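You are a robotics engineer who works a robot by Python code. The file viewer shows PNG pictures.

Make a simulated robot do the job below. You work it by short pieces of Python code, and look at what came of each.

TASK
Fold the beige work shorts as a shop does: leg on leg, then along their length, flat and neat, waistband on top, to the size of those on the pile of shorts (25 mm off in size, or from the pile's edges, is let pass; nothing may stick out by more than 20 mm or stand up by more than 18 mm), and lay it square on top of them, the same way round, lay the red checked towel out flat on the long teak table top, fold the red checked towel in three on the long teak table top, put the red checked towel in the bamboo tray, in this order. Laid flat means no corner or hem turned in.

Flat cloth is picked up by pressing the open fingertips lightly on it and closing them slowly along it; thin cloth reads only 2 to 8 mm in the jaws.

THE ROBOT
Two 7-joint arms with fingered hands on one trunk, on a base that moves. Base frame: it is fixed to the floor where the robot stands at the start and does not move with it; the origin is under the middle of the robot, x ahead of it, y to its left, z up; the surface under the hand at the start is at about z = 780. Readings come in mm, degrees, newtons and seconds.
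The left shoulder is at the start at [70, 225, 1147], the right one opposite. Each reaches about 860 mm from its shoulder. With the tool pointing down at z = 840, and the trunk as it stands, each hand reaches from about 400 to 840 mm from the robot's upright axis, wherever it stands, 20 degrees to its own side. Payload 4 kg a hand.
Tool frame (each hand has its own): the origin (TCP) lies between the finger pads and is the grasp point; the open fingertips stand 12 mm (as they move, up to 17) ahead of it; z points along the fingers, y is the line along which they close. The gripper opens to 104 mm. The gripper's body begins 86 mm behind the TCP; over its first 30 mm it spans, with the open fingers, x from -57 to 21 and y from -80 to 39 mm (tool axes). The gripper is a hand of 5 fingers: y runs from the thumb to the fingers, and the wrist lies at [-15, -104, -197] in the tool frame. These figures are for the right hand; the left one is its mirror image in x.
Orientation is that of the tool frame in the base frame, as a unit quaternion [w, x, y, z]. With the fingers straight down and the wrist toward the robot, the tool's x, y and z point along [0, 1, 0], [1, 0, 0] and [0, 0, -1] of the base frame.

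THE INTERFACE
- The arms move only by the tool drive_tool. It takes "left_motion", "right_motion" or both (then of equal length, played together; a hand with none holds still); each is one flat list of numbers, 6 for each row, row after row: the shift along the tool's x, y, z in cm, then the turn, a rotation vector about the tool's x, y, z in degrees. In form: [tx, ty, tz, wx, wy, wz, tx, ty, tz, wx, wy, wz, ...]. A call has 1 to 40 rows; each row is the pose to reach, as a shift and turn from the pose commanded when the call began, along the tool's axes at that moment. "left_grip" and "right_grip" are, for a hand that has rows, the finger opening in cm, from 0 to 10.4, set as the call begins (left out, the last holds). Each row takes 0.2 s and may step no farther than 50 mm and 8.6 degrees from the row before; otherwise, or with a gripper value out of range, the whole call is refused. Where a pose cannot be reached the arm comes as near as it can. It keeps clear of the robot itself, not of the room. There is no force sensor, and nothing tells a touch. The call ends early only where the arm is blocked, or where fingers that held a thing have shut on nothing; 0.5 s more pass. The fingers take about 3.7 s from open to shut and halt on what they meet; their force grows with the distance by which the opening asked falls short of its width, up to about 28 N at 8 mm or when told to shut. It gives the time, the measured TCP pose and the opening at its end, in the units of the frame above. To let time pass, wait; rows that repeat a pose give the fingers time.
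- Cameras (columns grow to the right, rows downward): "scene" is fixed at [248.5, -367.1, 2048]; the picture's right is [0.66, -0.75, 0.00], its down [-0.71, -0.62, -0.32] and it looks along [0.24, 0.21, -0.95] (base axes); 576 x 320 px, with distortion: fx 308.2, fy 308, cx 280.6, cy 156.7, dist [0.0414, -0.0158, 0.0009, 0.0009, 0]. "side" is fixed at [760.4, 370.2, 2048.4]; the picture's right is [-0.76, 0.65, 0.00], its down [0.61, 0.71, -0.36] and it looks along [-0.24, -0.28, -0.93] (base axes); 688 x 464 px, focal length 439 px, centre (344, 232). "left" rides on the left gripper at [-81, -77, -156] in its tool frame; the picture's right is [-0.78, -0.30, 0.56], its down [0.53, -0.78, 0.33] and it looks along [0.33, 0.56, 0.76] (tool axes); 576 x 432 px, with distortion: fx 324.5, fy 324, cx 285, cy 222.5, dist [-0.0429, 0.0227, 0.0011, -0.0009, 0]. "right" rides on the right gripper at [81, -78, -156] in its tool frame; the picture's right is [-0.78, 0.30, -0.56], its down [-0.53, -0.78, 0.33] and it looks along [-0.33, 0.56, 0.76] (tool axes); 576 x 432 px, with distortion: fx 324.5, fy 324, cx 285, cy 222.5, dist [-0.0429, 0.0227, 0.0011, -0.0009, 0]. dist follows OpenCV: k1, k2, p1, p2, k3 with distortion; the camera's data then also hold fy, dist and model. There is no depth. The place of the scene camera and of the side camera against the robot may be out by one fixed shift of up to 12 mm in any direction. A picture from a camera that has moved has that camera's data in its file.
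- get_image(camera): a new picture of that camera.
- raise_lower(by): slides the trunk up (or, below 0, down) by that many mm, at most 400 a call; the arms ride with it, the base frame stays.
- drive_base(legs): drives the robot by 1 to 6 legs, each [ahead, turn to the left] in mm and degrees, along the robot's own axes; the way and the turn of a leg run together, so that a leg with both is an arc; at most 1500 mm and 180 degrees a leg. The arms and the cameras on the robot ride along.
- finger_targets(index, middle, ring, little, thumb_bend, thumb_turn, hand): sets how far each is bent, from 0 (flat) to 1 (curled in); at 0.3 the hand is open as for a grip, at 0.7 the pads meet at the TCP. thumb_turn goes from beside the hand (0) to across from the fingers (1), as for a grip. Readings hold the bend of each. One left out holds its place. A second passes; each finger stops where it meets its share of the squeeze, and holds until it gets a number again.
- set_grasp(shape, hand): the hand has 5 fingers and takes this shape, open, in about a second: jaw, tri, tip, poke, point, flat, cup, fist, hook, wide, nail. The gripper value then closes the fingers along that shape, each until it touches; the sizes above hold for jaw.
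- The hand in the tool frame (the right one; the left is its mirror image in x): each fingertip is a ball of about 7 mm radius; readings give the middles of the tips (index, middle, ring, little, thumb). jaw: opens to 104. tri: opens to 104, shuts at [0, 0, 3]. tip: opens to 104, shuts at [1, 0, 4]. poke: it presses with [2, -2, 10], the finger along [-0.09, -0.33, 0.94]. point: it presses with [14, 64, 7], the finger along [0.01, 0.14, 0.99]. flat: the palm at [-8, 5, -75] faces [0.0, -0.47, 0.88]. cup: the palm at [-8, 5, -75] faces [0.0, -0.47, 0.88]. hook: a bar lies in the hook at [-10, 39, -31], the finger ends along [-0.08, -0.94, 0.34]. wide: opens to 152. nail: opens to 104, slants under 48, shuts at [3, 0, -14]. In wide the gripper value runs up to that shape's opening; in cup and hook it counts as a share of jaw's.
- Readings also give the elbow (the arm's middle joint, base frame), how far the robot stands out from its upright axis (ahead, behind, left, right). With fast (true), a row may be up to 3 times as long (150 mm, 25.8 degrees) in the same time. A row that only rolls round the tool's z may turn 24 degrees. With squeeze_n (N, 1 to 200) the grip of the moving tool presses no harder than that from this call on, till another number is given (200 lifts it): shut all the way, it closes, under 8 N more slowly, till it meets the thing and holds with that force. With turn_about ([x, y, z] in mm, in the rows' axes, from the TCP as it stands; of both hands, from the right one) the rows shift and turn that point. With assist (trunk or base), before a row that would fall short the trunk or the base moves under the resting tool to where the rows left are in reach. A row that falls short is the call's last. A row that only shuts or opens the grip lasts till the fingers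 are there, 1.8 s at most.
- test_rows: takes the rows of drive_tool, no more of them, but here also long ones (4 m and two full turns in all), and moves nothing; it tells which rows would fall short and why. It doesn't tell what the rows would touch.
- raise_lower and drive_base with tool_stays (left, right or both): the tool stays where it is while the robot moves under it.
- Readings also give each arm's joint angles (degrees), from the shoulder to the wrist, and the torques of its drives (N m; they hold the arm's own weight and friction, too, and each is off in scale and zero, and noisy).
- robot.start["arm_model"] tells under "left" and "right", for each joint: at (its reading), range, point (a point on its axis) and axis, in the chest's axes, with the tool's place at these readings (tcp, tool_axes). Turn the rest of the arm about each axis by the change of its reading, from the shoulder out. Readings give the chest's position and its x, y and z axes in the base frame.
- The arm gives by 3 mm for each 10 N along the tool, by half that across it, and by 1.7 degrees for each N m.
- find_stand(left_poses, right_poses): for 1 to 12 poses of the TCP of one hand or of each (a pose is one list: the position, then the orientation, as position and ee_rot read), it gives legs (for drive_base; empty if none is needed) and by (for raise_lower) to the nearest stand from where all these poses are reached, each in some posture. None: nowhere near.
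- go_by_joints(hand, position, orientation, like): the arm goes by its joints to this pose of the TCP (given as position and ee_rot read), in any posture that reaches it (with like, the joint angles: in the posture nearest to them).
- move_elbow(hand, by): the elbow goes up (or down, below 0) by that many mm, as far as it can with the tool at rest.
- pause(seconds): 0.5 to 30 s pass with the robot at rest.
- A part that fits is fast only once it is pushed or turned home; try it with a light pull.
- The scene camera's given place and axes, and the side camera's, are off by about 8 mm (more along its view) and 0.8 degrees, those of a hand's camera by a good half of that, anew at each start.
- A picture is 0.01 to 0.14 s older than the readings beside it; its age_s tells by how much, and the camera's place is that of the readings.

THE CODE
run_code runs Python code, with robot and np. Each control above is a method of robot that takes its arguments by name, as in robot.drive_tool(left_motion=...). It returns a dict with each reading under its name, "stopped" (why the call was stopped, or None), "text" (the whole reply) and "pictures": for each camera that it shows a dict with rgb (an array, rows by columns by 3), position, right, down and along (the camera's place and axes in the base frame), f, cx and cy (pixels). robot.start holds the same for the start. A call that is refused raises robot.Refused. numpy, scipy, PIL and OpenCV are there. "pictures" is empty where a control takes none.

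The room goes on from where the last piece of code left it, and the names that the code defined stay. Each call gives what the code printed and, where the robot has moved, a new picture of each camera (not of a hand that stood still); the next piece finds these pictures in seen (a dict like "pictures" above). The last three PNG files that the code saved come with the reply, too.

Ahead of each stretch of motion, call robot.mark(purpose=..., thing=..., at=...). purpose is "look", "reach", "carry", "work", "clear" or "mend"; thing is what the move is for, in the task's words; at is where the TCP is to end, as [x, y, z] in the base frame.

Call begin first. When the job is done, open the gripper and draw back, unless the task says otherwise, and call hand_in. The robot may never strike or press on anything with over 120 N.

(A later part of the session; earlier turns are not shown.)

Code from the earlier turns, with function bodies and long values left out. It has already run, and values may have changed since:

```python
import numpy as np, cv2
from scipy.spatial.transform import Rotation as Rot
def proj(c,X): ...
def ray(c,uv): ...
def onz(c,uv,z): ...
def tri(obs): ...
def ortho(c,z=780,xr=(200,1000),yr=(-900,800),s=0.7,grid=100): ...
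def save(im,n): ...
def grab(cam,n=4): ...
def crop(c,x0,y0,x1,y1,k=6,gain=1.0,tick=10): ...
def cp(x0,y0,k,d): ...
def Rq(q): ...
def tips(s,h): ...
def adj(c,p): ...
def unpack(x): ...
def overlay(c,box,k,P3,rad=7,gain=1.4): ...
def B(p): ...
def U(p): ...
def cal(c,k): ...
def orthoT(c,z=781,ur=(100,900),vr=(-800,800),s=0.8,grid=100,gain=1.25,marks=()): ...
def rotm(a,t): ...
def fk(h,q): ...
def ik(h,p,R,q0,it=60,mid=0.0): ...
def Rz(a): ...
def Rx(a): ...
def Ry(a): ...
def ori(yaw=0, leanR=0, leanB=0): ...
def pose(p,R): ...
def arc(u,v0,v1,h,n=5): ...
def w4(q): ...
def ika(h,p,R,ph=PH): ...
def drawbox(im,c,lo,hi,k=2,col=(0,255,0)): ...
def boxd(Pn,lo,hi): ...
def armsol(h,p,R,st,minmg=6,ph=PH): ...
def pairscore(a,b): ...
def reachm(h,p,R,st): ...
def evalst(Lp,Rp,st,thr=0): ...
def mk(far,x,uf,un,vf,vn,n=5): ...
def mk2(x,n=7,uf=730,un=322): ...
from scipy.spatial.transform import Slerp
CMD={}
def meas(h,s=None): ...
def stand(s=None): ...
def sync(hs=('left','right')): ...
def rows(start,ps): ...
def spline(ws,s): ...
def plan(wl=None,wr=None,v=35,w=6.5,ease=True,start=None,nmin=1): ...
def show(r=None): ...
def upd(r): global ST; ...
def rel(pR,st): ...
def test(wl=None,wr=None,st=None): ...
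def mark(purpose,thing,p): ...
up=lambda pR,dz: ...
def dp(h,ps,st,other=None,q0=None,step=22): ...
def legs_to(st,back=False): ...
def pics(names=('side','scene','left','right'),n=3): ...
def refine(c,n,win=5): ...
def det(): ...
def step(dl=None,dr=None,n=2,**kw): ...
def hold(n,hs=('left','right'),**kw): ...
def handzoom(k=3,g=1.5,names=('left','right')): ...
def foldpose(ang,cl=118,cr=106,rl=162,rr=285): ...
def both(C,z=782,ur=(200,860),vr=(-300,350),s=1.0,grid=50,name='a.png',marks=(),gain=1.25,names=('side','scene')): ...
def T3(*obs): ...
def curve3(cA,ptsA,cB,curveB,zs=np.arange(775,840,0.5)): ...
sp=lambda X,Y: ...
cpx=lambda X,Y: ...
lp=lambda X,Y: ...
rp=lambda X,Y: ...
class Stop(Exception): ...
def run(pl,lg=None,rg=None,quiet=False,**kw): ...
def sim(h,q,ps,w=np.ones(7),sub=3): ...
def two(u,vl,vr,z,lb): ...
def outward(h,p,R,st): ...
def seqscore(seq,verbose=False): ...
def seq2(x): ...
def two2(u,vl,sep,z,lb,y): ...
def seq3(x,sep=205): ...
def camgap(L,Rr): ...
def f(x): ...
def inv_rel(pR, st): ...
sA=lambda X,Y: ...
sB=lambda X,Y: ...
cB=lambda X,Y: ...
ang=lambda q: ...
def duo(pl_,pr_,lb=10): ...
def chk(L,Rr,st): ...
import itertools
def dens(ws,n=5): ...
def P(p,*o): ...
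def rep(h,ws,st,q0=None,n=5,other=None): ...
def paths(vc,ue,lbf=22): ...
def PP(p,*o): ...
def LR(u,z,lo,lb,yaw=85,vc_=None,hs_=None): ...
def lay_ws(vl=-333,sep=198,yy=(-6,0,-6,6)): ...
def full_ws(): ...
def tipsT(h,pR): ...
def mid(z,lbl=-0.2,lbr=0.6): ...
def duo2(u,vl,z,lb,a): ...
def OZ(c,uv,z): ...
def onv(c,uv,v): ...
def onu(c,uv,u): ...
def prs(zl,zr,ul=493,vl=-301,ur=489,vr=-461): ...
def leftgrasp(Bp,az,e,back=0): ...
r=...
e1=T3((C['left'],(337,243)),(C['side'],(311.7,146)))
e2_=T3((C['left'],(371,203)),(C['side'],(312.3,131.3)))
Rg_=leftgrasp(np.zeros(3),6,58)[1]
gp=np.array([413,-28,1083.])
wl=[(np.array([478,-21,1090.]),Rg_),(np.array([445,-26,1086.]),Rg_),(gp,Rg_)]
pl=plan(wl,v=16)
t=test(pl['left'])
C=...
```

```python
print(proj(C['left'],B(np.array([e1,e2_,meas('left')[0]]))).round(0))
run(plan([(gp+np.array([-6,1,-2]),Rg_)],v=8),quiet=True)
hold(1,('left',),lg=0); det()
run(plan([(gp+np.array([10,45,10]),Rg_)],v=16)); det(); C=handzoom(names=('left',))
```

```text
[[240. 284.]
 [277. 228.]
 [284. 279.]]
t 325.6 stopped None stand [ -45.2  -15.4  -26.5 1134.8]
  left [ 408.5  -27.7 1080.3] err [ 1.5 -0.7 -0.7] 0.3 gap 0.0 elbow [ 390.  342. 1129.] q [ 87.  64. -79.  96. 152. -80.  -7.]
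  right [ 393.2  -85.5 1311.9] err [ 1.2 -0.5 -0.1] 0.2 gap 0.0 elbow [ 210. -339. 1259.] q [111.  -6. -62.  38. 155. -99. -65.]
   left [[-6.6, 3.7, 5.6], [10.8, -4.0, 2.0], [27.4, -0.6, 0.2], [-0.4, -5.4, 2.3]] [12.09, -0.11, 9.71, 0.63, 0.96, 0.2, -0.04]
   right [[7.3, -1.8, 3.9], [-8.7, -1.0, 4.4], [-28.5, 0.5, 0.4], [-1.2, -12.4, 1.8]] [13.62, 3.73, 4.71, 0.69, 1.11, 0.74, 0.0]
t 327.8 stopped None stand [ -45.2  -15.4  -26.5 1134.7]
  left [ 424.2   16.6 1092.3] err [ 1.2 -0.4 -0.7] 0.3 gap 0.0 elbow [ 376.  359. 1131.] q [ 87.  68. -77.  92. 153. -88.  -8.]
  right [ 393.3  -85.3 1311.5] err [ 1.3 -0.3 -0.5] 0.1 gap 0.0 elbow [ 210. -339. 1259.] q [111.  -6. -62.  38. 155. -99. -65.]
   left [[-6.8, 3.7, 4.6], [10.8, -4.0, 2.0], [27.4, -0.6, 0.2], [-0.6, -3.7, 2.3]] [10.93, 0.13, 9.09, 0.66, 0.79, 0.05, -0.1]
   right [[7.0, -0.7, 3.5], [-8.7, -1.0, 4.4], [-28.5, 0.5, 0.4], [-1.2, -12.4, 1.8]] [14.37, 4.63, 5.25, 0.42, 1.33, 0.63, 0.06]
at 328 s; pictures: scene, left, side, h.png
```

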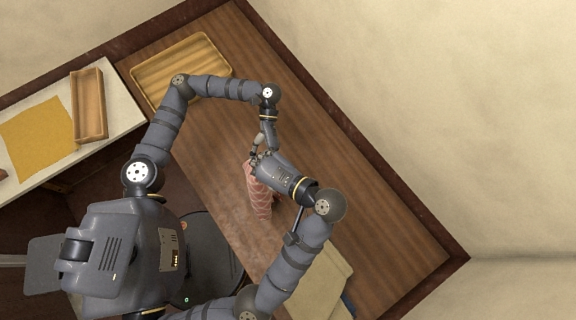

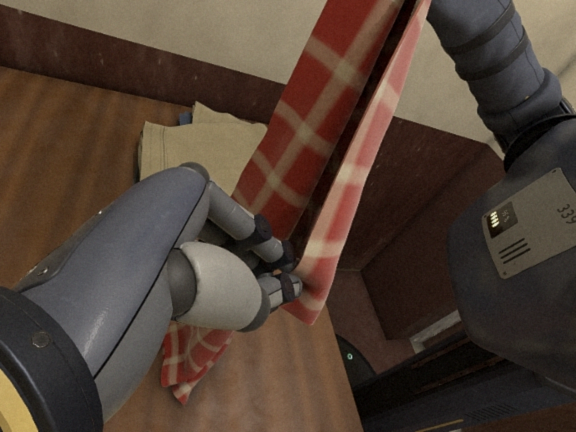

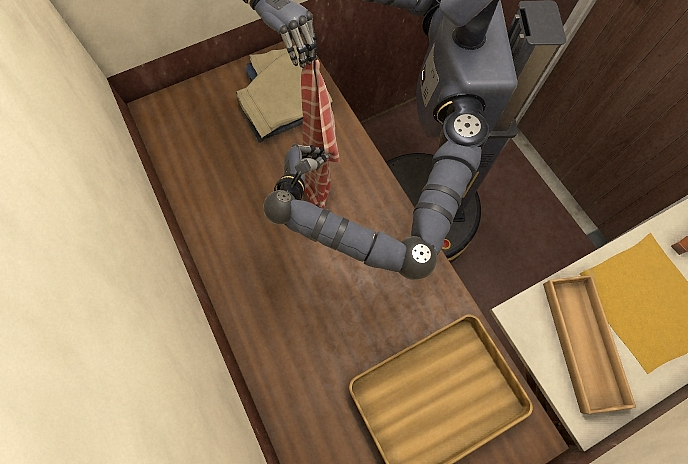

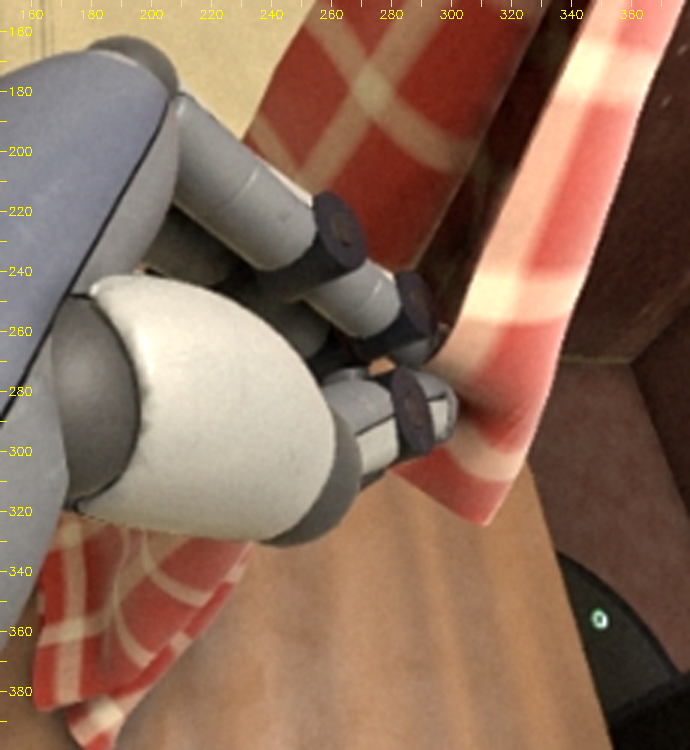

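```python
SD=np.array([*stand()[:2],2,stand()[3]])
print(np.linalg.norm(meas('left')[0]-meas('right')[0]))
for h,sg,v in (('left',-1,168),('right',1,-60)):
    best=[]
    for yaw,lo,lb in itertools.product((0,20,40,60),(0,15,30,45),(-10,10,30)):
        p,R=PP((245,v,1295),sg*yaw,sg*lo,lb)
        a=outward(h,p,R,SD)
        if a is None: continue
        best.append((round(min(a[2],2*reachm(h,p,R,SD))),yaw,lo,lb,a[0].round(0).tolist()))
    best.sort(reverse=True); print(h,*best[:4],*[b for b in best if b[1]<=20][:5],sep='\n  ')
```

```text
243.7293786148892
left
  (76, 60, 45, -10, [69.0, 63.0, -9.0, 118.0, 139.0, -73.0, 19.0])
  (71, 40, 45, -10, [73.0, 56.0, -3.0, 120.0, 125.0, -84.0, 48.0])
  (69, 60, 30, -10, [85.0, 52.0, -14.0, 112.0, 130.0, -92.0, 28.0])
  (67, 20, 45, -10, [83.0, 57.0, -9.0, 121.0, 121.0, -93.0, 70.0])
  (67, 20, 45, -10, [83.0, 57.0, -9.0, 121.0, 121.0, -93.0, 70.0])
  (50, 20, 30, 10, [107.0, 64.0, -27.0, 127.0, 112.0, -93.0, 69.0])
  (40, 0, 45, 10, [103.0, 66.0, -23.0, 131.0, 111.0, -94.0, 96.0])
  (40, 0, 45, -10, [95.0, 56.0, -19.0, 119.0, 120.0, -102.0, 90.0])
  (37, 20, 15, 10, [120.0, 57.0, -40.0, 123.0, 112.0, -103.0, 64.0])
right
  (71, 60, 30, -10, [94.0, 36.0, -24.0, 120.0, 113.0, -85.0, 47.0])
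  (58, 40, 30, -10, [101.0, 37.0, -28.0, 121.0, 109.0, -91.0, 69.0])
  (47, 60, 45, -10, [80.0, 39.0, -15.0, 128.0, 109.0, -72.0, 48.0])
  (47, 60, 15, -10, [103.0, 28.0, -29.0, 112.0, 114.0, -99.0, 47.0])
  (47, 20, 45, -10, [99.0, 42.0, -27.0, 128.0, 106.0, -87.0, 93.0])
  (47, 0, 45, -10, [106.0, 37.0, -30.0, 125.0, 108.0, -99.0, 113.0])
  (43, 20, 30, -10, [109.0, 35.0, -33.0, 120.0, 108.0, -101.0, 89.0])
  (29, 0, 45, 10, [121.0, 41.0, -40.0, 134.0, 99.0, -99.0, 124.0])
  (17, 0, 30, -10, [116.0, 31.0, -39.0, 117.0, 111.0, -109.0, 108.0])
at 328 s; pictures: none, as the robot has not moved
```

```python
SD=np.array([*stand()[:2],2,1220.])
def TW(u,z,lb,yaw=8,lo=3,c=55,w=115): return PP((u,c+w,z),-yaw,-lo,lb),PP((u,c-w,z),yaw,lo,lb)
ws=[TW(560,1330,30),TW(745,1315,42),TW(735,1275,42),TW(500,1045,28),TW(300,850,16,14),TW(248,802,10,18)]
ps,r=rep('left',[w[0] for w in ws],SD); _=rep('right',[w[1] for w in ws],SD,other=[x[1] for x in r])
print([round(camgap(*w)) for w in ws])
```

```text
left score -99 reach 5 [18, 19, 20]
Traceback (most recent call last):
  File "code140", line 4, in <module>
    ps,r=rep('left',[w[0] for w in ws],SD); _=rep('right',[w[1] for w in ws],SD,other=[x[1] for x in r])
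                                                                                       ~^^^
TypeError: 'int' object is not subscriptable
at 328 s; pictures: none, as the robot has not moved
```

```python
def score2(ws,st,n=3,q=(None,None)):
    pl_=dens([w[0] for w in ws],n); pr_=dens([w[1] for w in ws],n)
    rm=min(min(reachm('left',p,R,st) for p,R in pl_),min(reachm('right',p,R,st) for p,R in pr_))
    s,r=dp('left',pl_,st,step=35,q0=q[0]); s_r=dp('right',pr_,st,other=[x[1] for x in r] if s>-99 else None,step=35,q0=q[1])[0]
    return round(s),round(s_r),round(rm)
for ub,zb,yw,lbe,c in itertools.product((-45,-100),(1180,1240),(15,35),(0,),(0,55)):
    st=np.array([ub,-15,0 if c==0 else 5,zb],float)
    ws=[TW(745,1315,48,c=c),TW(735,1275,48,c=c),TW(500,1045,25,yw/2,c=c),TW(300,850,lbe+6,yw,c=c),TW(250,802,lbe,yw,c=c)]
    print(ub,zb,yw,c,score2(ws,st), score2([TW(400,950,0,0,0,c=c,w=125),TW(250,790,0,0,0,c=c,w=125)],st))
```

```text
-45 1180 15 0 (-99, -99, -20) (-99, -99, -9)
-45 1180 15 55 (-99, -99, -9) (-99, 10, -3)
-45 1180 35 0 (-99, -99, -10) (-99, -99, -9)
-45 1180 35 55 (-99, -99, -6) (-99, 10, -3)
-45 1240 15 0 (13, 17, 18) (21, 23, 32)
-45 1240 15 55 (19, 20, 29) (23, 16, 37)
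-45 1240 35 0 (16, 19, 25) (21, 23, 32)
-45 1240 35 55 (26, 18, 28) (23, 16, 37)
-100 1180 15 0 (14, 17, 20) (20, 25, 30)
-100 1180 15 55 (20, 20, 21) (23, 31, 35)
-100 1180 35 0 (21, 23, 32) (20, 25, 30)
-100 1180 35 55 (31, 21, 21) (23, 31, 35)
-100 1240 15 0 (38, 41, 49) (43, 38, 69)
-100 1240 15 55 (45, 42, 37) (48, 38, 77)
-100 1240 35 0 (43, 45, 49) (43, 38, 69)
-100 1240 35 55 (53, 42, 37) (48, 38, 77)
at 328 s; pictures: none, as the robot has not moved
```

```python
hd=stand()[2]; o_=np.array([*stand()[:2],0])
def ch(x,y,z,R): return (o_+Rz(hd)@np.array([x,y,z],float),Rz(hd)@R)
Lf=ch(450,290,1235,ori(-12,-4,25)); Rf=ch(450,62,1235,ori(12,4,25))
L0_,R0_c=CMD['left'],CMD['right']
d0=L0_[0]-R0_c[0]; d1=Lf[0]-Rf[0]; n0=np.linalg.norm(d0); n1=np.linalg.norm(d1); om=np.arccos(d0@d1/n0/n1)
wl=[];wr=[]
for s_ in (0.2,0.4,0.6,0.8,1.0):
    d=(np.sin((1-s_)*om)*d0/n0+np.sin(s_*om)*d1/n1)/np.sin(om)*(226 if s_<1 else n1)
    p=R0_c[0]+(Rf[0]-R0_c[0])*s_
    wr.append((p,Slerp([0,1],Rot.from_matrix([R0_c[1],Rf[1]]))(s_).as_matrix())); wl.append((p+d,Slerp([0,1],Rot.from_matrix([L0_[1],Lf[1]]))(s_).as_matrix()))
pl=plan(wl,wr,v=28,w=6)
print(len(pl['left']),[round(np.linalg.norm(a[0]-b[0])) for a,b in zip(pl['left'],pl['right'])],[round(camgap(a,b)) for a,b in zip(pl['left'],pl['right'])])
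print(score2([(L0_,R0_c)]+list(zip(wl,wr)),stand()))
t=test(pl['left'],pl['right'])
if 'short' not in t:
    mark('work','red checked towel',Lf[0]); run(pl); det()
```

```text
23 [240, 235, 231, 228, 226, 225, 225, 226, 226, 226, 226, 226, 226, 226, 225, 225, 226, 226, 227, 227, 227, 228, 228] [416, 418, 419, 418, 416, 413, 408, 401, 391, 379, 365, 350, 332, 312, 291, 268, 245, 221, 197, 171, 145, 125, 116]
(57, 36, 14)
every row is in reach
left fingertips at the last pose, as now bent (base frame): [[483.0, -78.0, 1231.0], [492.0, -61.0, 1231.0], [506.0, -52.0, 1233.0], [515.0, -41.0, 1247.0], [483.0, -67.0, 1231.0]]
right fingertips at the last pose, as now bent (base frame): [[343.0, -239.0, 1231.0], [335.0, -254.0, 1231.0], [326.0, -270.0, 1234.0], [315.0, -280.0, 1247.0], [330.0, -242.0, 1228.0]]
t 332.9 stopped None stand [ -45.2  -15.   -26.5 1134.6]
  left [ 487.9   44.  1233.8] err [ 0.9  0.3 -1.2] 0.2 gap 0.0 elbow [ 325.  408. 1181.] q [118.  78. -67. 125.  85. -79.  39.]
  right [ 386.1 -160.4 1234.9] err [ 0.8  0.1 -0.1] 0.4 gap 0.0 elbow [  29. -370. 1420.] q [ 152.   14. -104.  111.   84.  -68.   92.]
   left [[-6.4, 5.1, 4.9], [11.0, -4.0, 0.8], [27.4, -0.6, 0.2], [-1.5, -3.4, 2.0]] [5.94, -4.74, 7.74, -2.57, -0.71, 0.9, 0.0]
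   right [[6.9, 0.2, 2.8], [-8.6, -1.8, 3.3], [-28.5, 0.5, 0.4], [0.8, -11.3, 0.2]] [7.82, 4.65, 4.01, -7.67, -1.08, -0.05, 0.0]
at 333 s; pictures: scene, right, left, side
```

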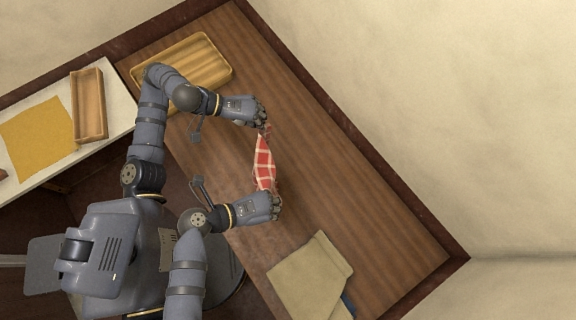

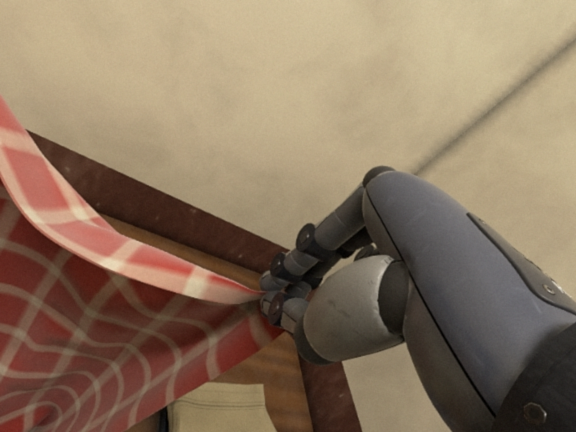

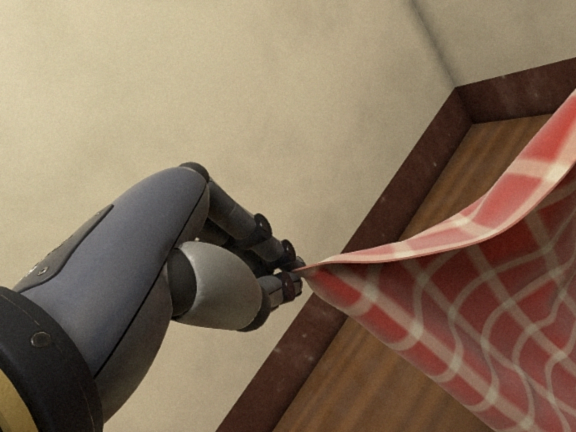

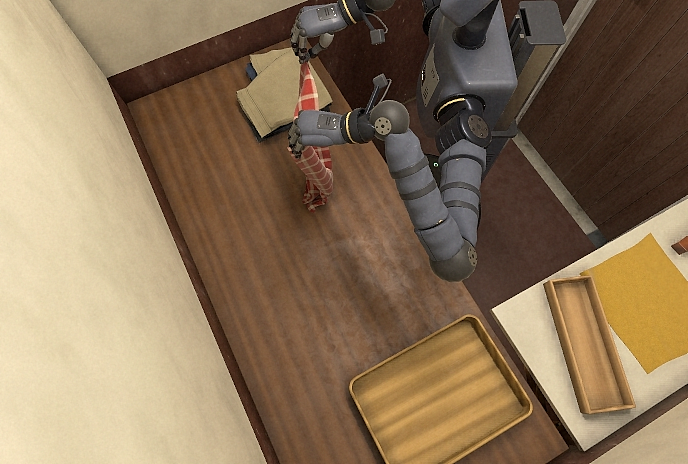

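```python
mark('carry','red checked towel',(400,290,1335))
upd(robot.raise_lower(by=105.)); sync(); show()
upd(robot.drive_base(legs=[[0,float(5-stand()[2])]])); sync(); show(); det()
```

```text
t 335.9 stopped None stand [ -45.1  -15.3  -26.5 1239.3]
  left [ 488.4   44.  1338. ] err [0. 0. 0.] 0.0 gap 0.0 elbow [ 325.  408. 1285.] q [117.  78. -67. 125.  85. -79.  39.]
  right [ 386.4 -160.9 1339.1] err [0. 0. 0.] 0.0 gap 0.0 elbow [  28. -370. 1525.] q [ 152.   14. -104.  111.   85.  -68.   92.]
t 338.4 stopped None stand [ -45.1  -15.8    4.3 1239.3]
  left [ 382.9  307.1 1338.5] err [0. 0. 0.] 0.0 gap 0.0 elbow [  58.  538. 1286.] q [117.  78. -66. 125.  85. -79.  39.]
  right [ 400.    79.3 1340.1] err [0. 0. 0.] 0.0 gap 0.0 elbow [ 200. -284. 1525.] q [ 153.   14. -104.  111.   85.  -68.   92.]
   left [[-6.9, 6.1, 3.4], [11.1, -6.2, 0.9], [27.4, -0.6, 0.2], [-1.1, -2.3, 2.5]] [7.95, -4.76, 7.28, -2.83, -0.78, 0.71, 0.04]
   right [[7.1, -0.9, 2.7], [-8.6, -1.8, 3.3], [-28.5, 0.5, 0.4], [-0.7, -10.2, 0.7]] [7.26, 5.17, 4.34, -7.18, -1.16, 0.05, 0.03]
at 339 s; pictures: scene, right, left, side
```

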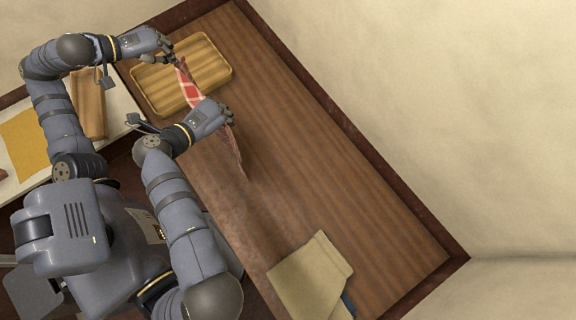

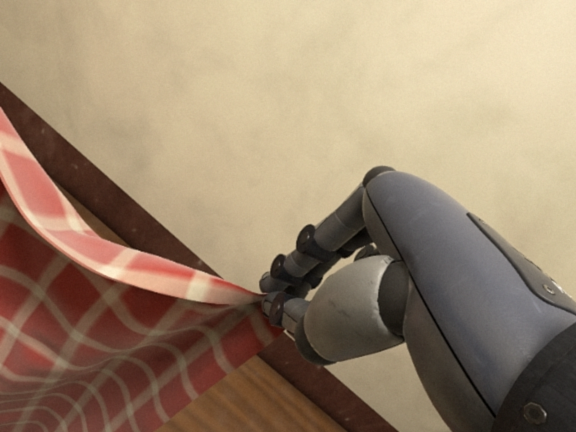

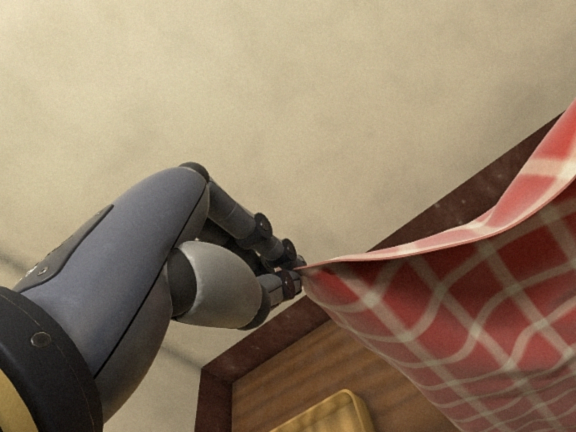

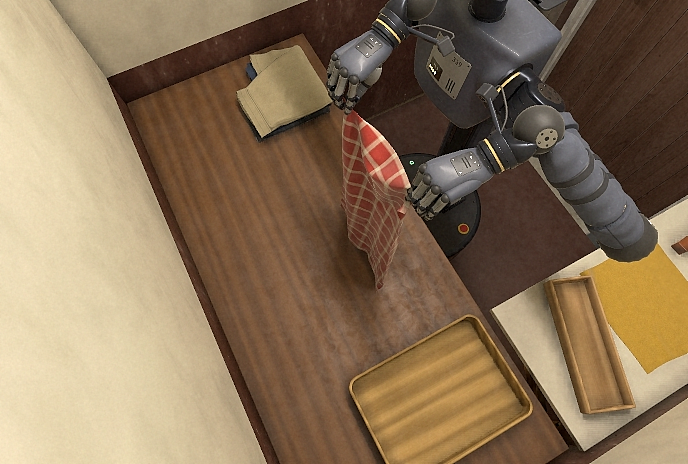

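```python
C=pics(['side','scene'],2)
save(np.hstack([crop(C['side'],320,100,430,300,5,1.4),crop(C['scene'],160,40,270,200,5,1.4)[np.clip(np.arange(1000),0,799)]]),'h.png')
T3((C['side'],(349,239)),(C['scene'],(245,184)))
print(onv(C['side'],(379,288),330),onu(C['side'],(379,288),400),onu(C['side'],(349,239),405))
```

```text
[384.   92.  600.6] [3.7, 3.7]
[424. 330. 826.] [400. 309. 700.] [405. 120. 696.]
at 343 s; pictures: h.png
```

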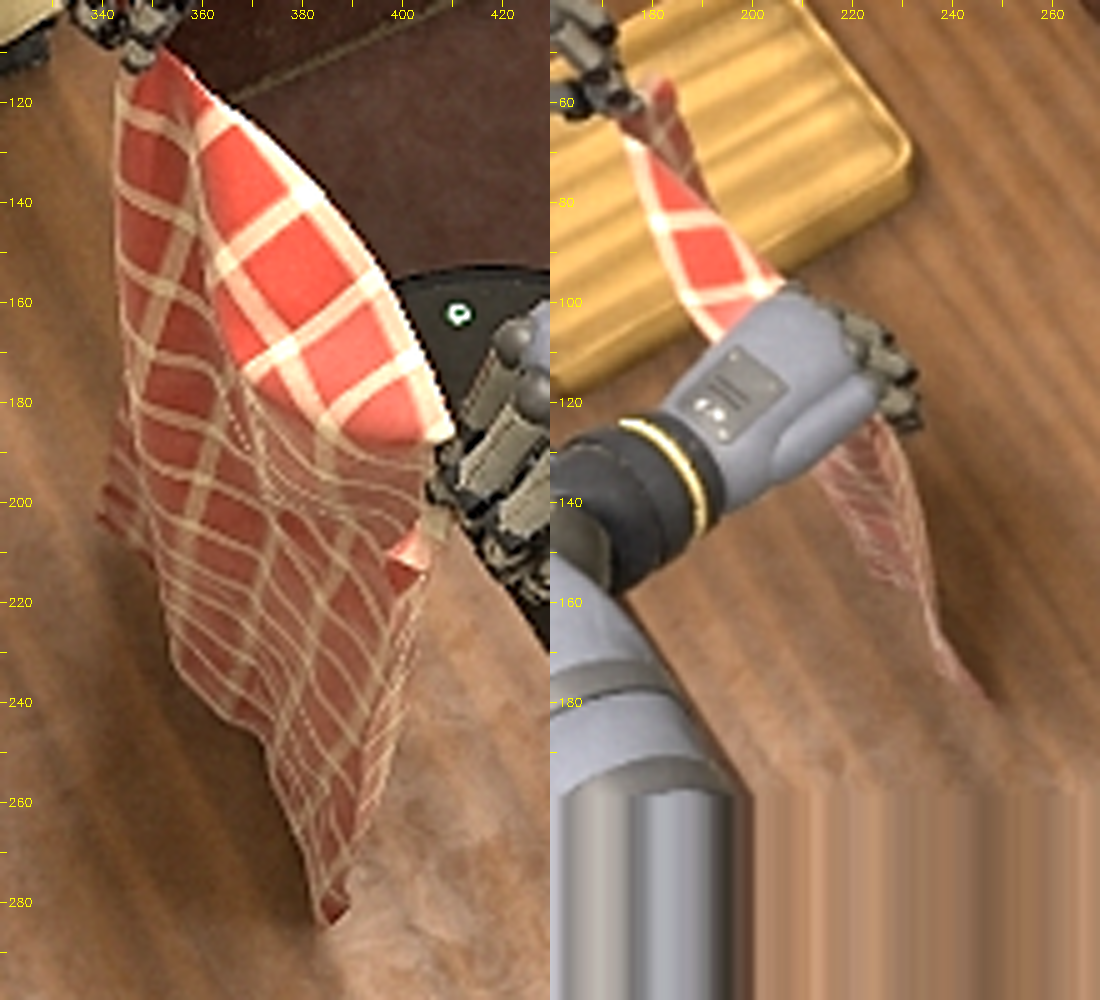

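```python
T3((C['side'],(339,204)),(C['scene'],(247,181)))
cv_=75
def TW(u,z,lb,yaw=8,lo=3,c=None,w=117):
    c=cv_ if c is None else c
    return PP((u,c+w,z),-yaw,-lo,lb),PP((u,c-w,z),yaw,lo,lb)
w1=[TW(590,1340,40,8,3,c=130,w=115),TW(790,1325,56,5,2)]
w2=[TW(785,1285,54,5,2),TW(700,1195,42,6,2),TW(500,1000,24,10,3),TW(340,842,14,16,3),TW(292,803,12,18,3)]
print(score2([(CMD['left'],CMD['right'])]+w1+w2,stand()))
p1=plan([w[0] for w in w1],[w[1] for w in w1],v=26)
p2=plan([w[0] for w in w2],[w[1] for w in w2],v=26,start={'left':w1[-1][0],'right':w1[-1][1]})
t=test(p1['left']+p2['left'][::2],p1['right']+p2['right'][::2]); print(min(camgap(a,b) for a,b in zip(p1['left']+p2['left'],p1['right']+p2['right'])))
if 'short' not in t:
    mark('carry','red checked towel',w2[-1][0][0]); run(p1,quiet=True); det(); run(p2); det()
    C=pics(n=3); both(C,z=782,ur=(220,870),vr=(-170,330),s=1.4,name='a.png')
```

```text
[392.3  41.3 807.3] [6.4, 6.4]
(38, 30, 60)
every row is in reach
left fingertips at the last pose, as now bent (base frame): [[338.0, 109.0, 805.0], [337.0, 131.0, 807.0], [349.0, 143.0, 808.0], [356.0, 155.0, 821.0], [333.0, 119.0, 806.0]]
right fingertips at the last pose, as now bent (base frame): [[281.0, -102.0, 805.0], [281.0, -118.0, 805.0], [283.0, -137.0, 808.0], [282.0, -150.0, 821.0], [271.0, -109.0, 805.0]]
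87.43417098216196
   left [[-8.2, 5.4, 5.2], [11.1, -6.2, 0.9], [27.4, -0.6, 0.2], [-1.1, -2.3, 2.5]] [20.49, -0.37, 9.19, 2.03, -0.64, 0.45, 0.04]
   right [[5.8, -1.2, 2.5], [-8.6, -1.8, 3.3], [-28.5, 0.5, 0.4], [-0.1, -10.4, 2.0]] [15.11, 0.01, 5.46, -5.7, -0.89, -0.41, 0.05]
t 354.7 stopped None stand [ -45.1  -15.2    4.3 1238.9]
  left [292.2 193.8 803.5] err [0.2 1.8 0.5] 0.3 gap 0.0 elbow [  76.  513. 1115.] q [ 37.  66. -98. 130. -24. -51.  89.]
  right [292.8 -41.4 802.9] err [ 0.8  0.6 -0.1] 0.3 gap 0.0 elbow [ 305. -350. 1076.] q [  60.   27. -126.  127.  -11.  -91.  111.]
   left [[-7.7, 6.1, 4.8], [11.1, -6.2, 0.9], [27.4, -0.6, 0.2], [-0.4, -1.1, 1.7]] [5.81, 5.95, 6.32, 5.94, -0.7, -0.09, -0.04]
   right [[7.0, -1.2, 2.8], [-9.2, -0.5, 3.8], [-28.5, 0.5, 0.4], [0.4, -9.5, 1.0]] [8.2, 0.49, 3.5, 6.03, -0.84, -0.2, 0.05]
at 355 s; pictures: scene, right, left, side, a.png
```

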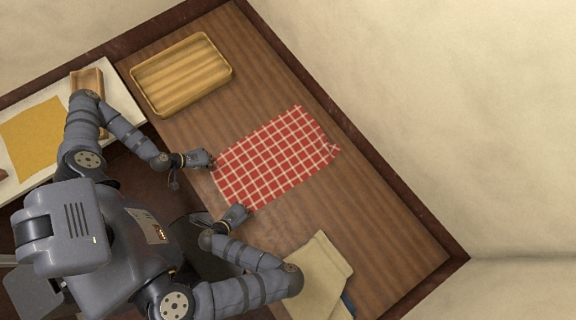

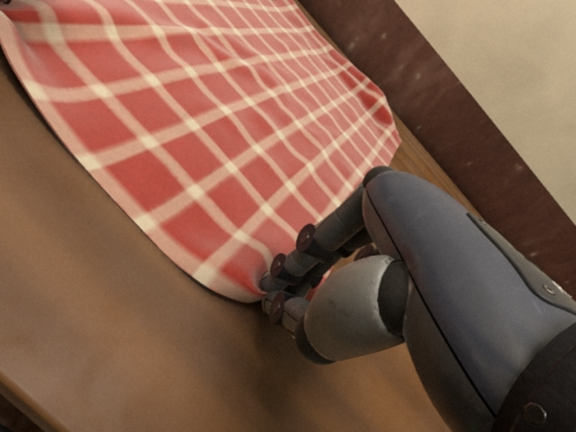

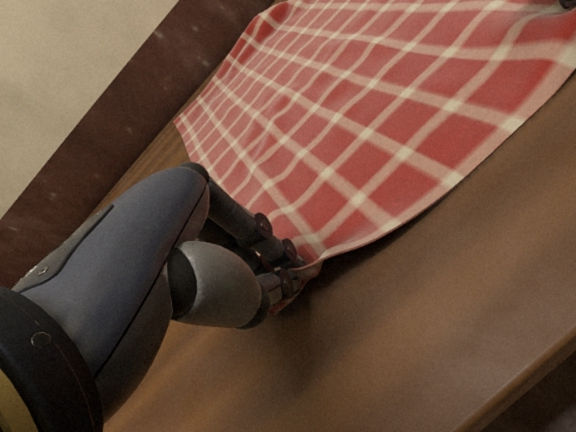

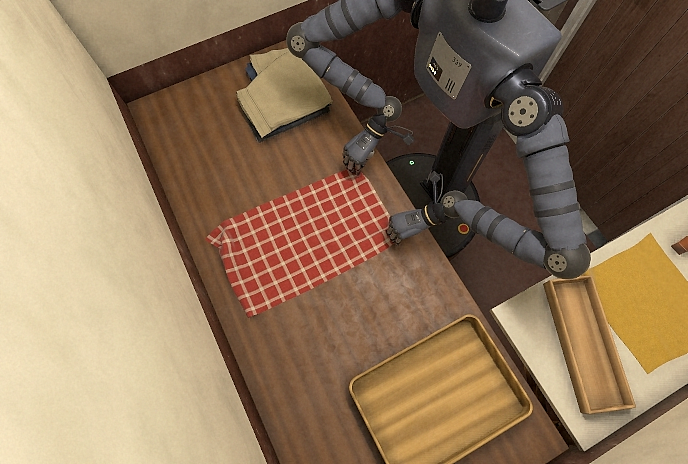

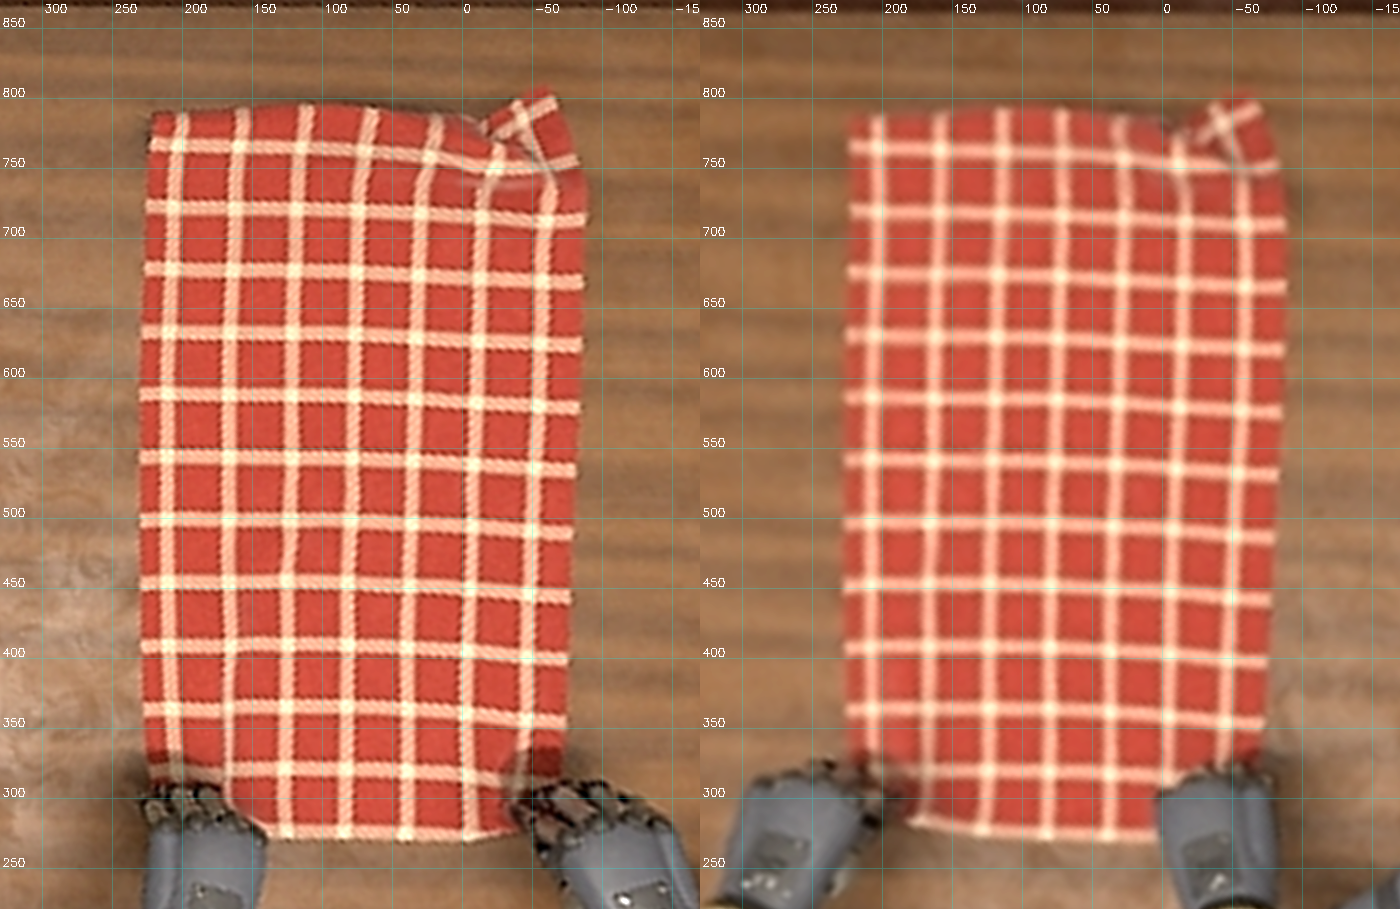

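```python
mark('clear','red checked towel',(262,205,835))
a,b=TW(286,798,10,18,3,w=124); run(plan([a],[b],v=8),quiet=True)
ws=[TW(280,799,8,18,3,w=127),TW(268,803,6,18,3,w=131),TW(262,835,6,16,3,w=133)]
pl=plan([w[0] for w in ws],[w[1] for w in ws],v=9); t=test(pl['left'],pl['right'])
if 'short' not in t:
    run(pl,lg=36,rg=36)
    C=handzoom(g=1.3); C=pics(n=3); both(C,z=782,ur=(220,870),vr=(-170,330),s=1.4,name='a.png')
```

```text
every row is in reach
left fingertips at the last pose, as now bent (base frame): [[305.0, 133.0, 831.0], [305.0, 155.0, 833.0], [316.0, 167.0, 834.0], [325.0, 180.0, 846.0], [302.0, 144.0, 833.0]]
right fingertips at the last pose, as now bent (base frame): [[241.0, -109.0, 832.0], [242.0, -125.0, 831.0], [243.0, -144.0, 833.0], [244.0, -158.0, 846.0], [232.0, -116.0, 833.0]]
t 357.9 stopped None stand [ -45.4  -15.4    4.3 1238.9]
  left [262.5 209.4 835.6] err [0.5 1.4 0.6] 0.4 gap 35.9 elbow [  56.  529. 1150.] q [ 40.  73. -98. 139. -12. -51.  84.]
  right [262.4 -57.3 834.7] err [ 0.4  0.7 -0.3] 0.2 gap 37.6 elbow [ 303. -369. 1089.] q [  61.   31. -124.  137.   -5.  -94.  111.]
at 358 s; pictures: scene, right, left, side, h.png, a.png
```

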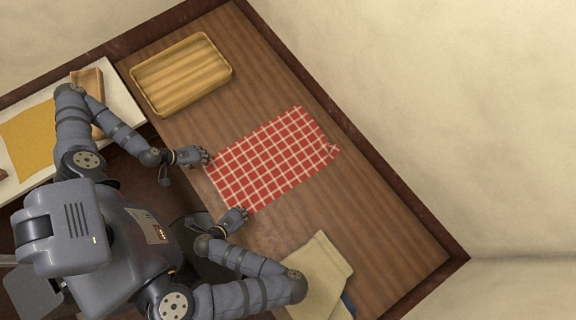

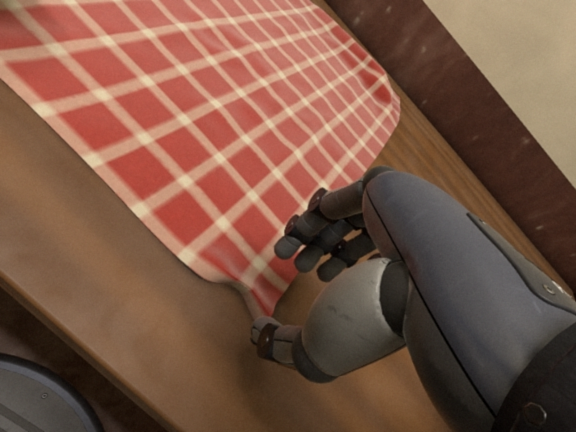

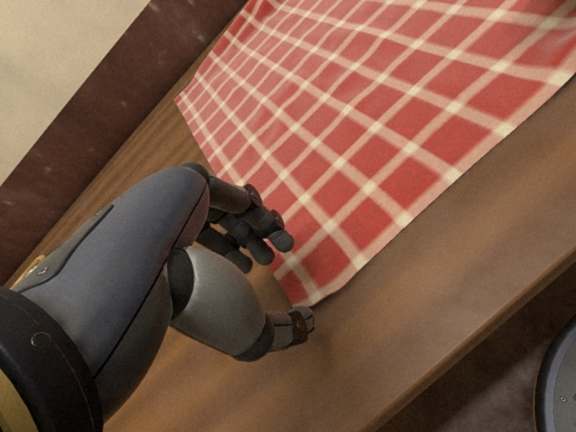

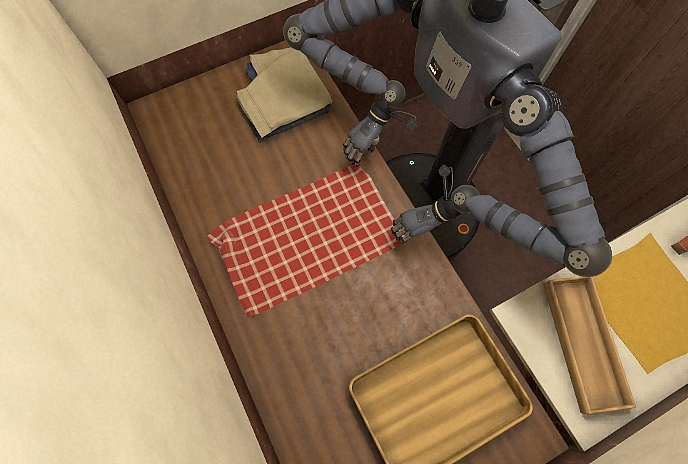

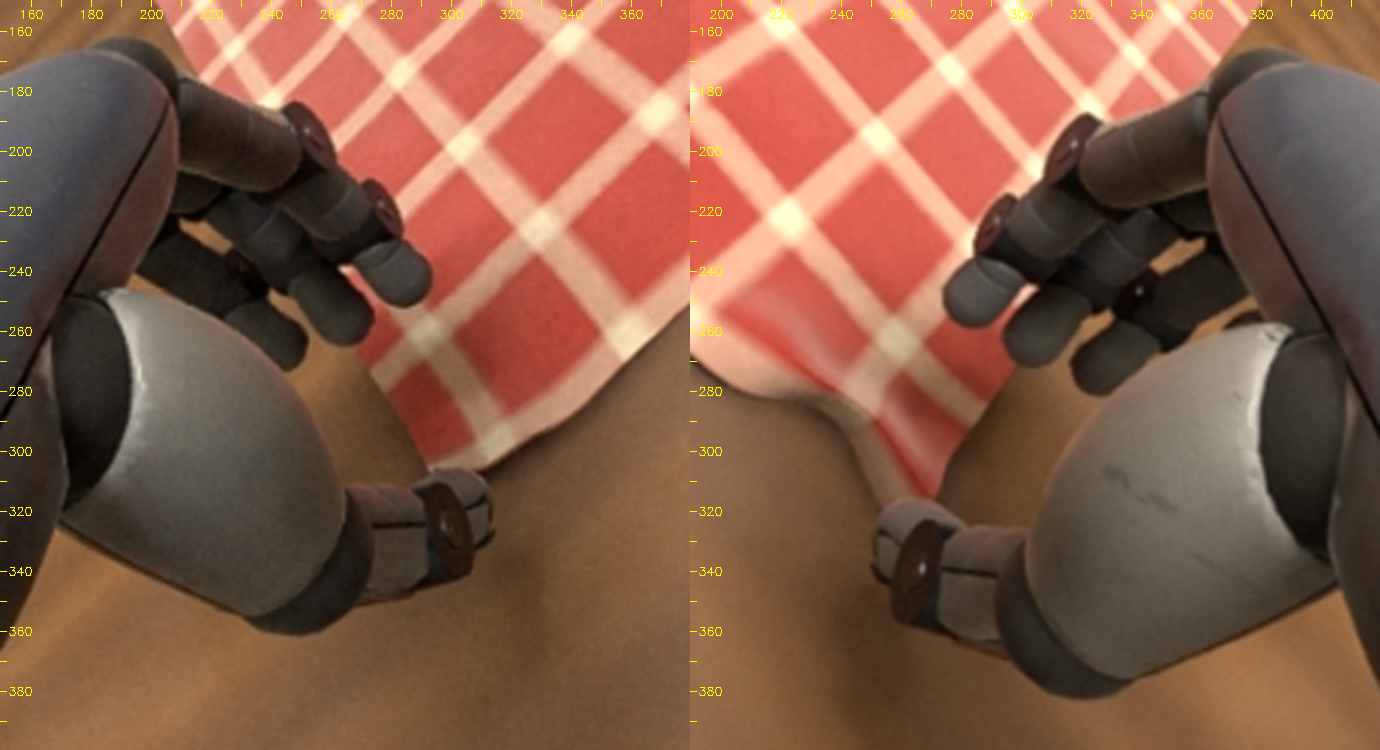

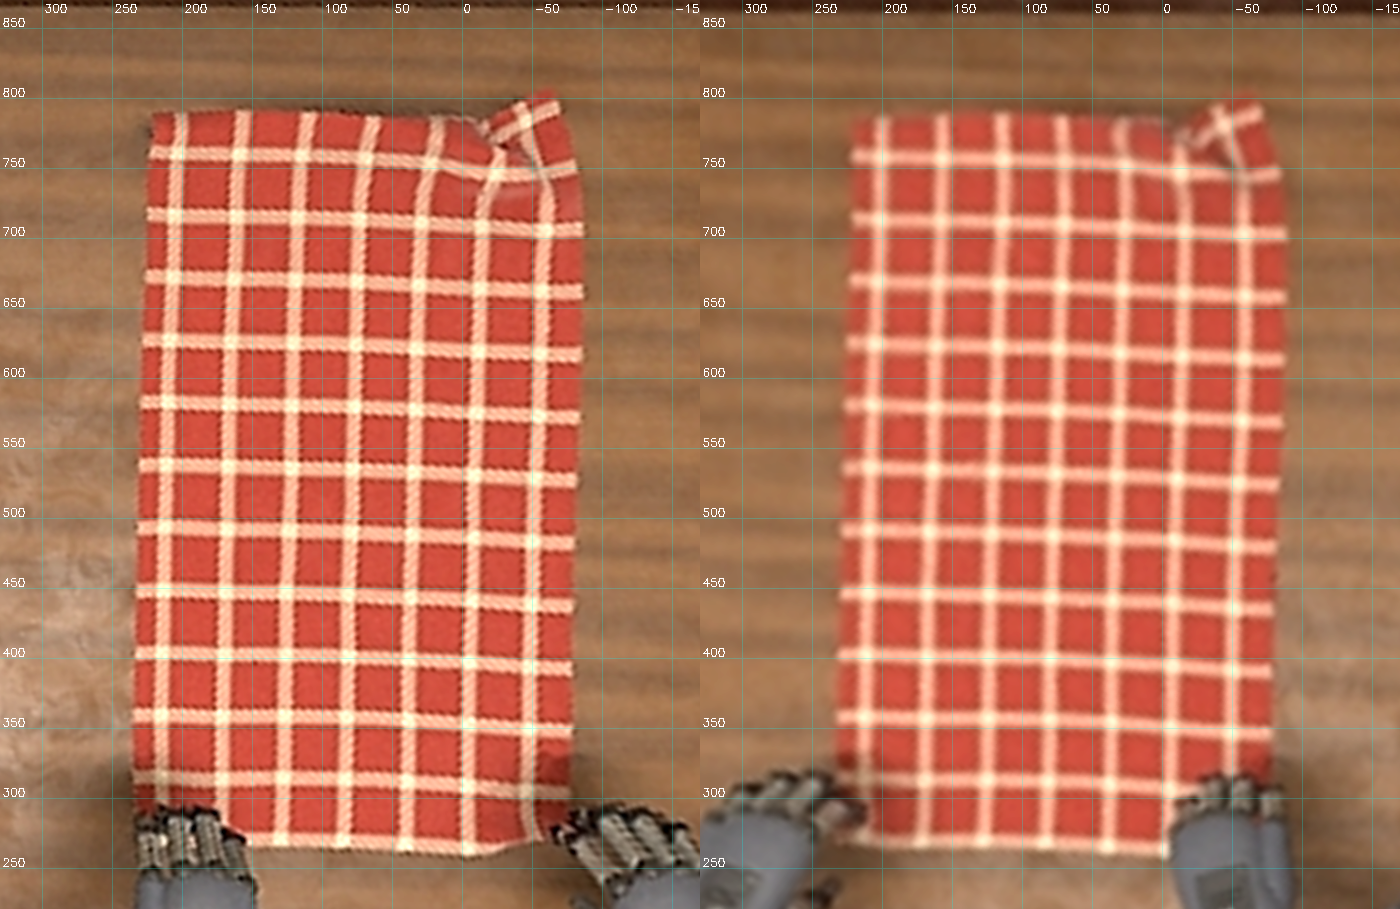

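```python
C=pics(n=6)
save(np.hstack([crop(C['side'],198,215,278,325,9,1.2),crop(C['scene'],280,95,355,175,9,1.2)[np.clip(np.arange(990),0,719)]]),'c.png')
save(np.hstack([crop(C['left'],160,0,300,130,6,1.4),crop(C['right'],280,0,420,130,6,1.4)]),'b.png')
```

```text
at 358 s; pictures: c.png, b.png
```

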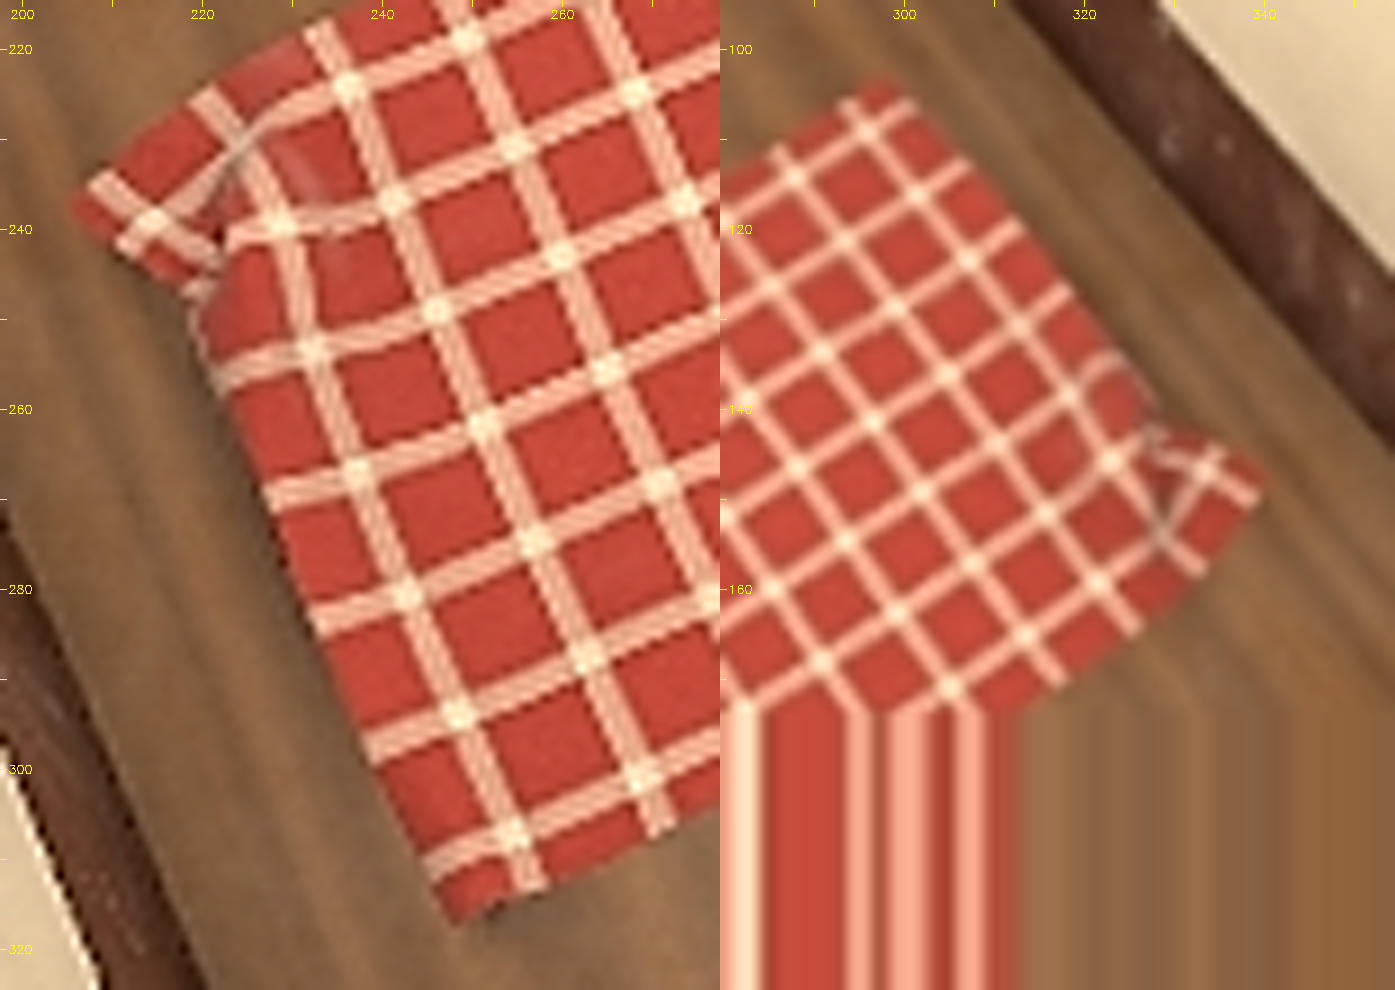

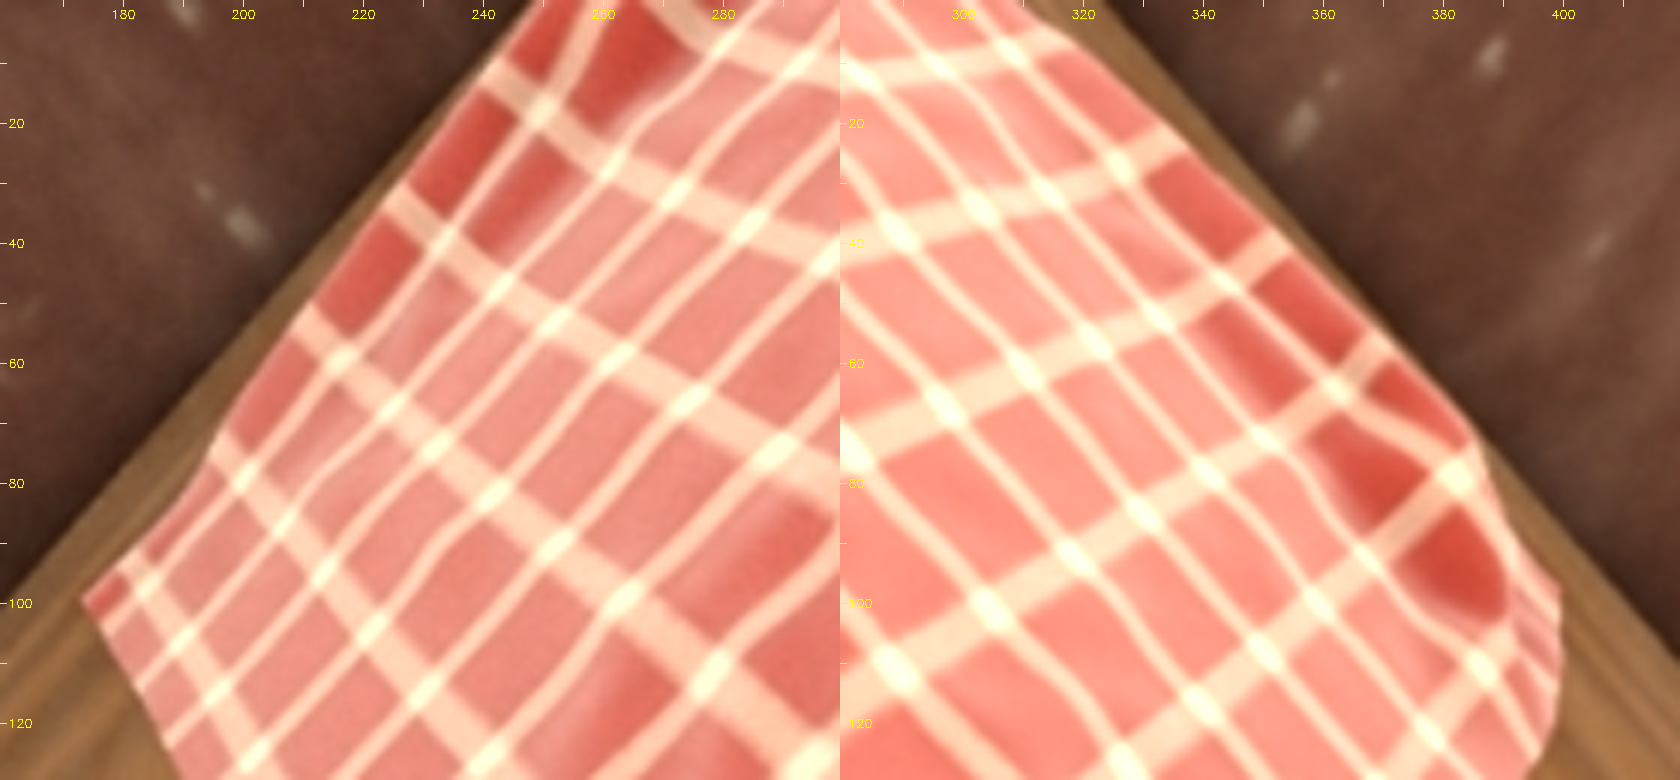

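```python
mark('work','red checked towel',(245,-48,793))
O=(8,0,-6)
wr=[PP((276,-48,812),*O),PP((276,-48,797),*O),PP((246,-50,796),*O)]
pl=plan(None,wr,v=12); P2=PP((246,-50,792),*O); t=test(None,pl['right']+[P2]); print(tipsT('right',P2).round(1))
if 'short' not in t:
    run(pl,quiet=True); run(plan(None,[P2],v=5),quiet=True); print(meas('right')[0]); hold(3,('right',),quiet=True)
    run(plan(None,[PP((262,-50,845),8,0,-2)],v=22))
    C=handzoom(g=1.3,names=('right',))
```

```text
every row is in reach
right fingertips at the last pose, as now bent (base frame): [[253.0, -100.0, 786.0], [252.0, -117.0, 785.0], [251.0, -133.0, 789.0], [253.0, -149.0, 800.0], [201.0, -102.0, 792.0]]
[[269.7 -40.1 785.5]
 [271.7 -57.  785.8]
 [275.1 -73.4 789. ]
 [280.3 -87.3 800.3]
 [219.2 -54.  792.3]]
[247.  -48.6 794.4]
t 362.3 stopped None stand [ -45.3  -15.2    4.3 1238.7]
  left [262.5 209.3 835.6] err [0.5 1.3 0.6] 0.4 gap 35.9 elbow [  56.  529. 1150.] q [ 40.  73. -98. 139. -12. -51.  83.]
  right [261.8 -49.3 845.2] err [-0.2  0.7  0.2] 0.1 gap 37.2 elbow [ 313. -349. 1090.] q [  62.   27. -115.  136.   13.  -98.  112.]
at 362 s; pictures: scene, right, side, h.png
```

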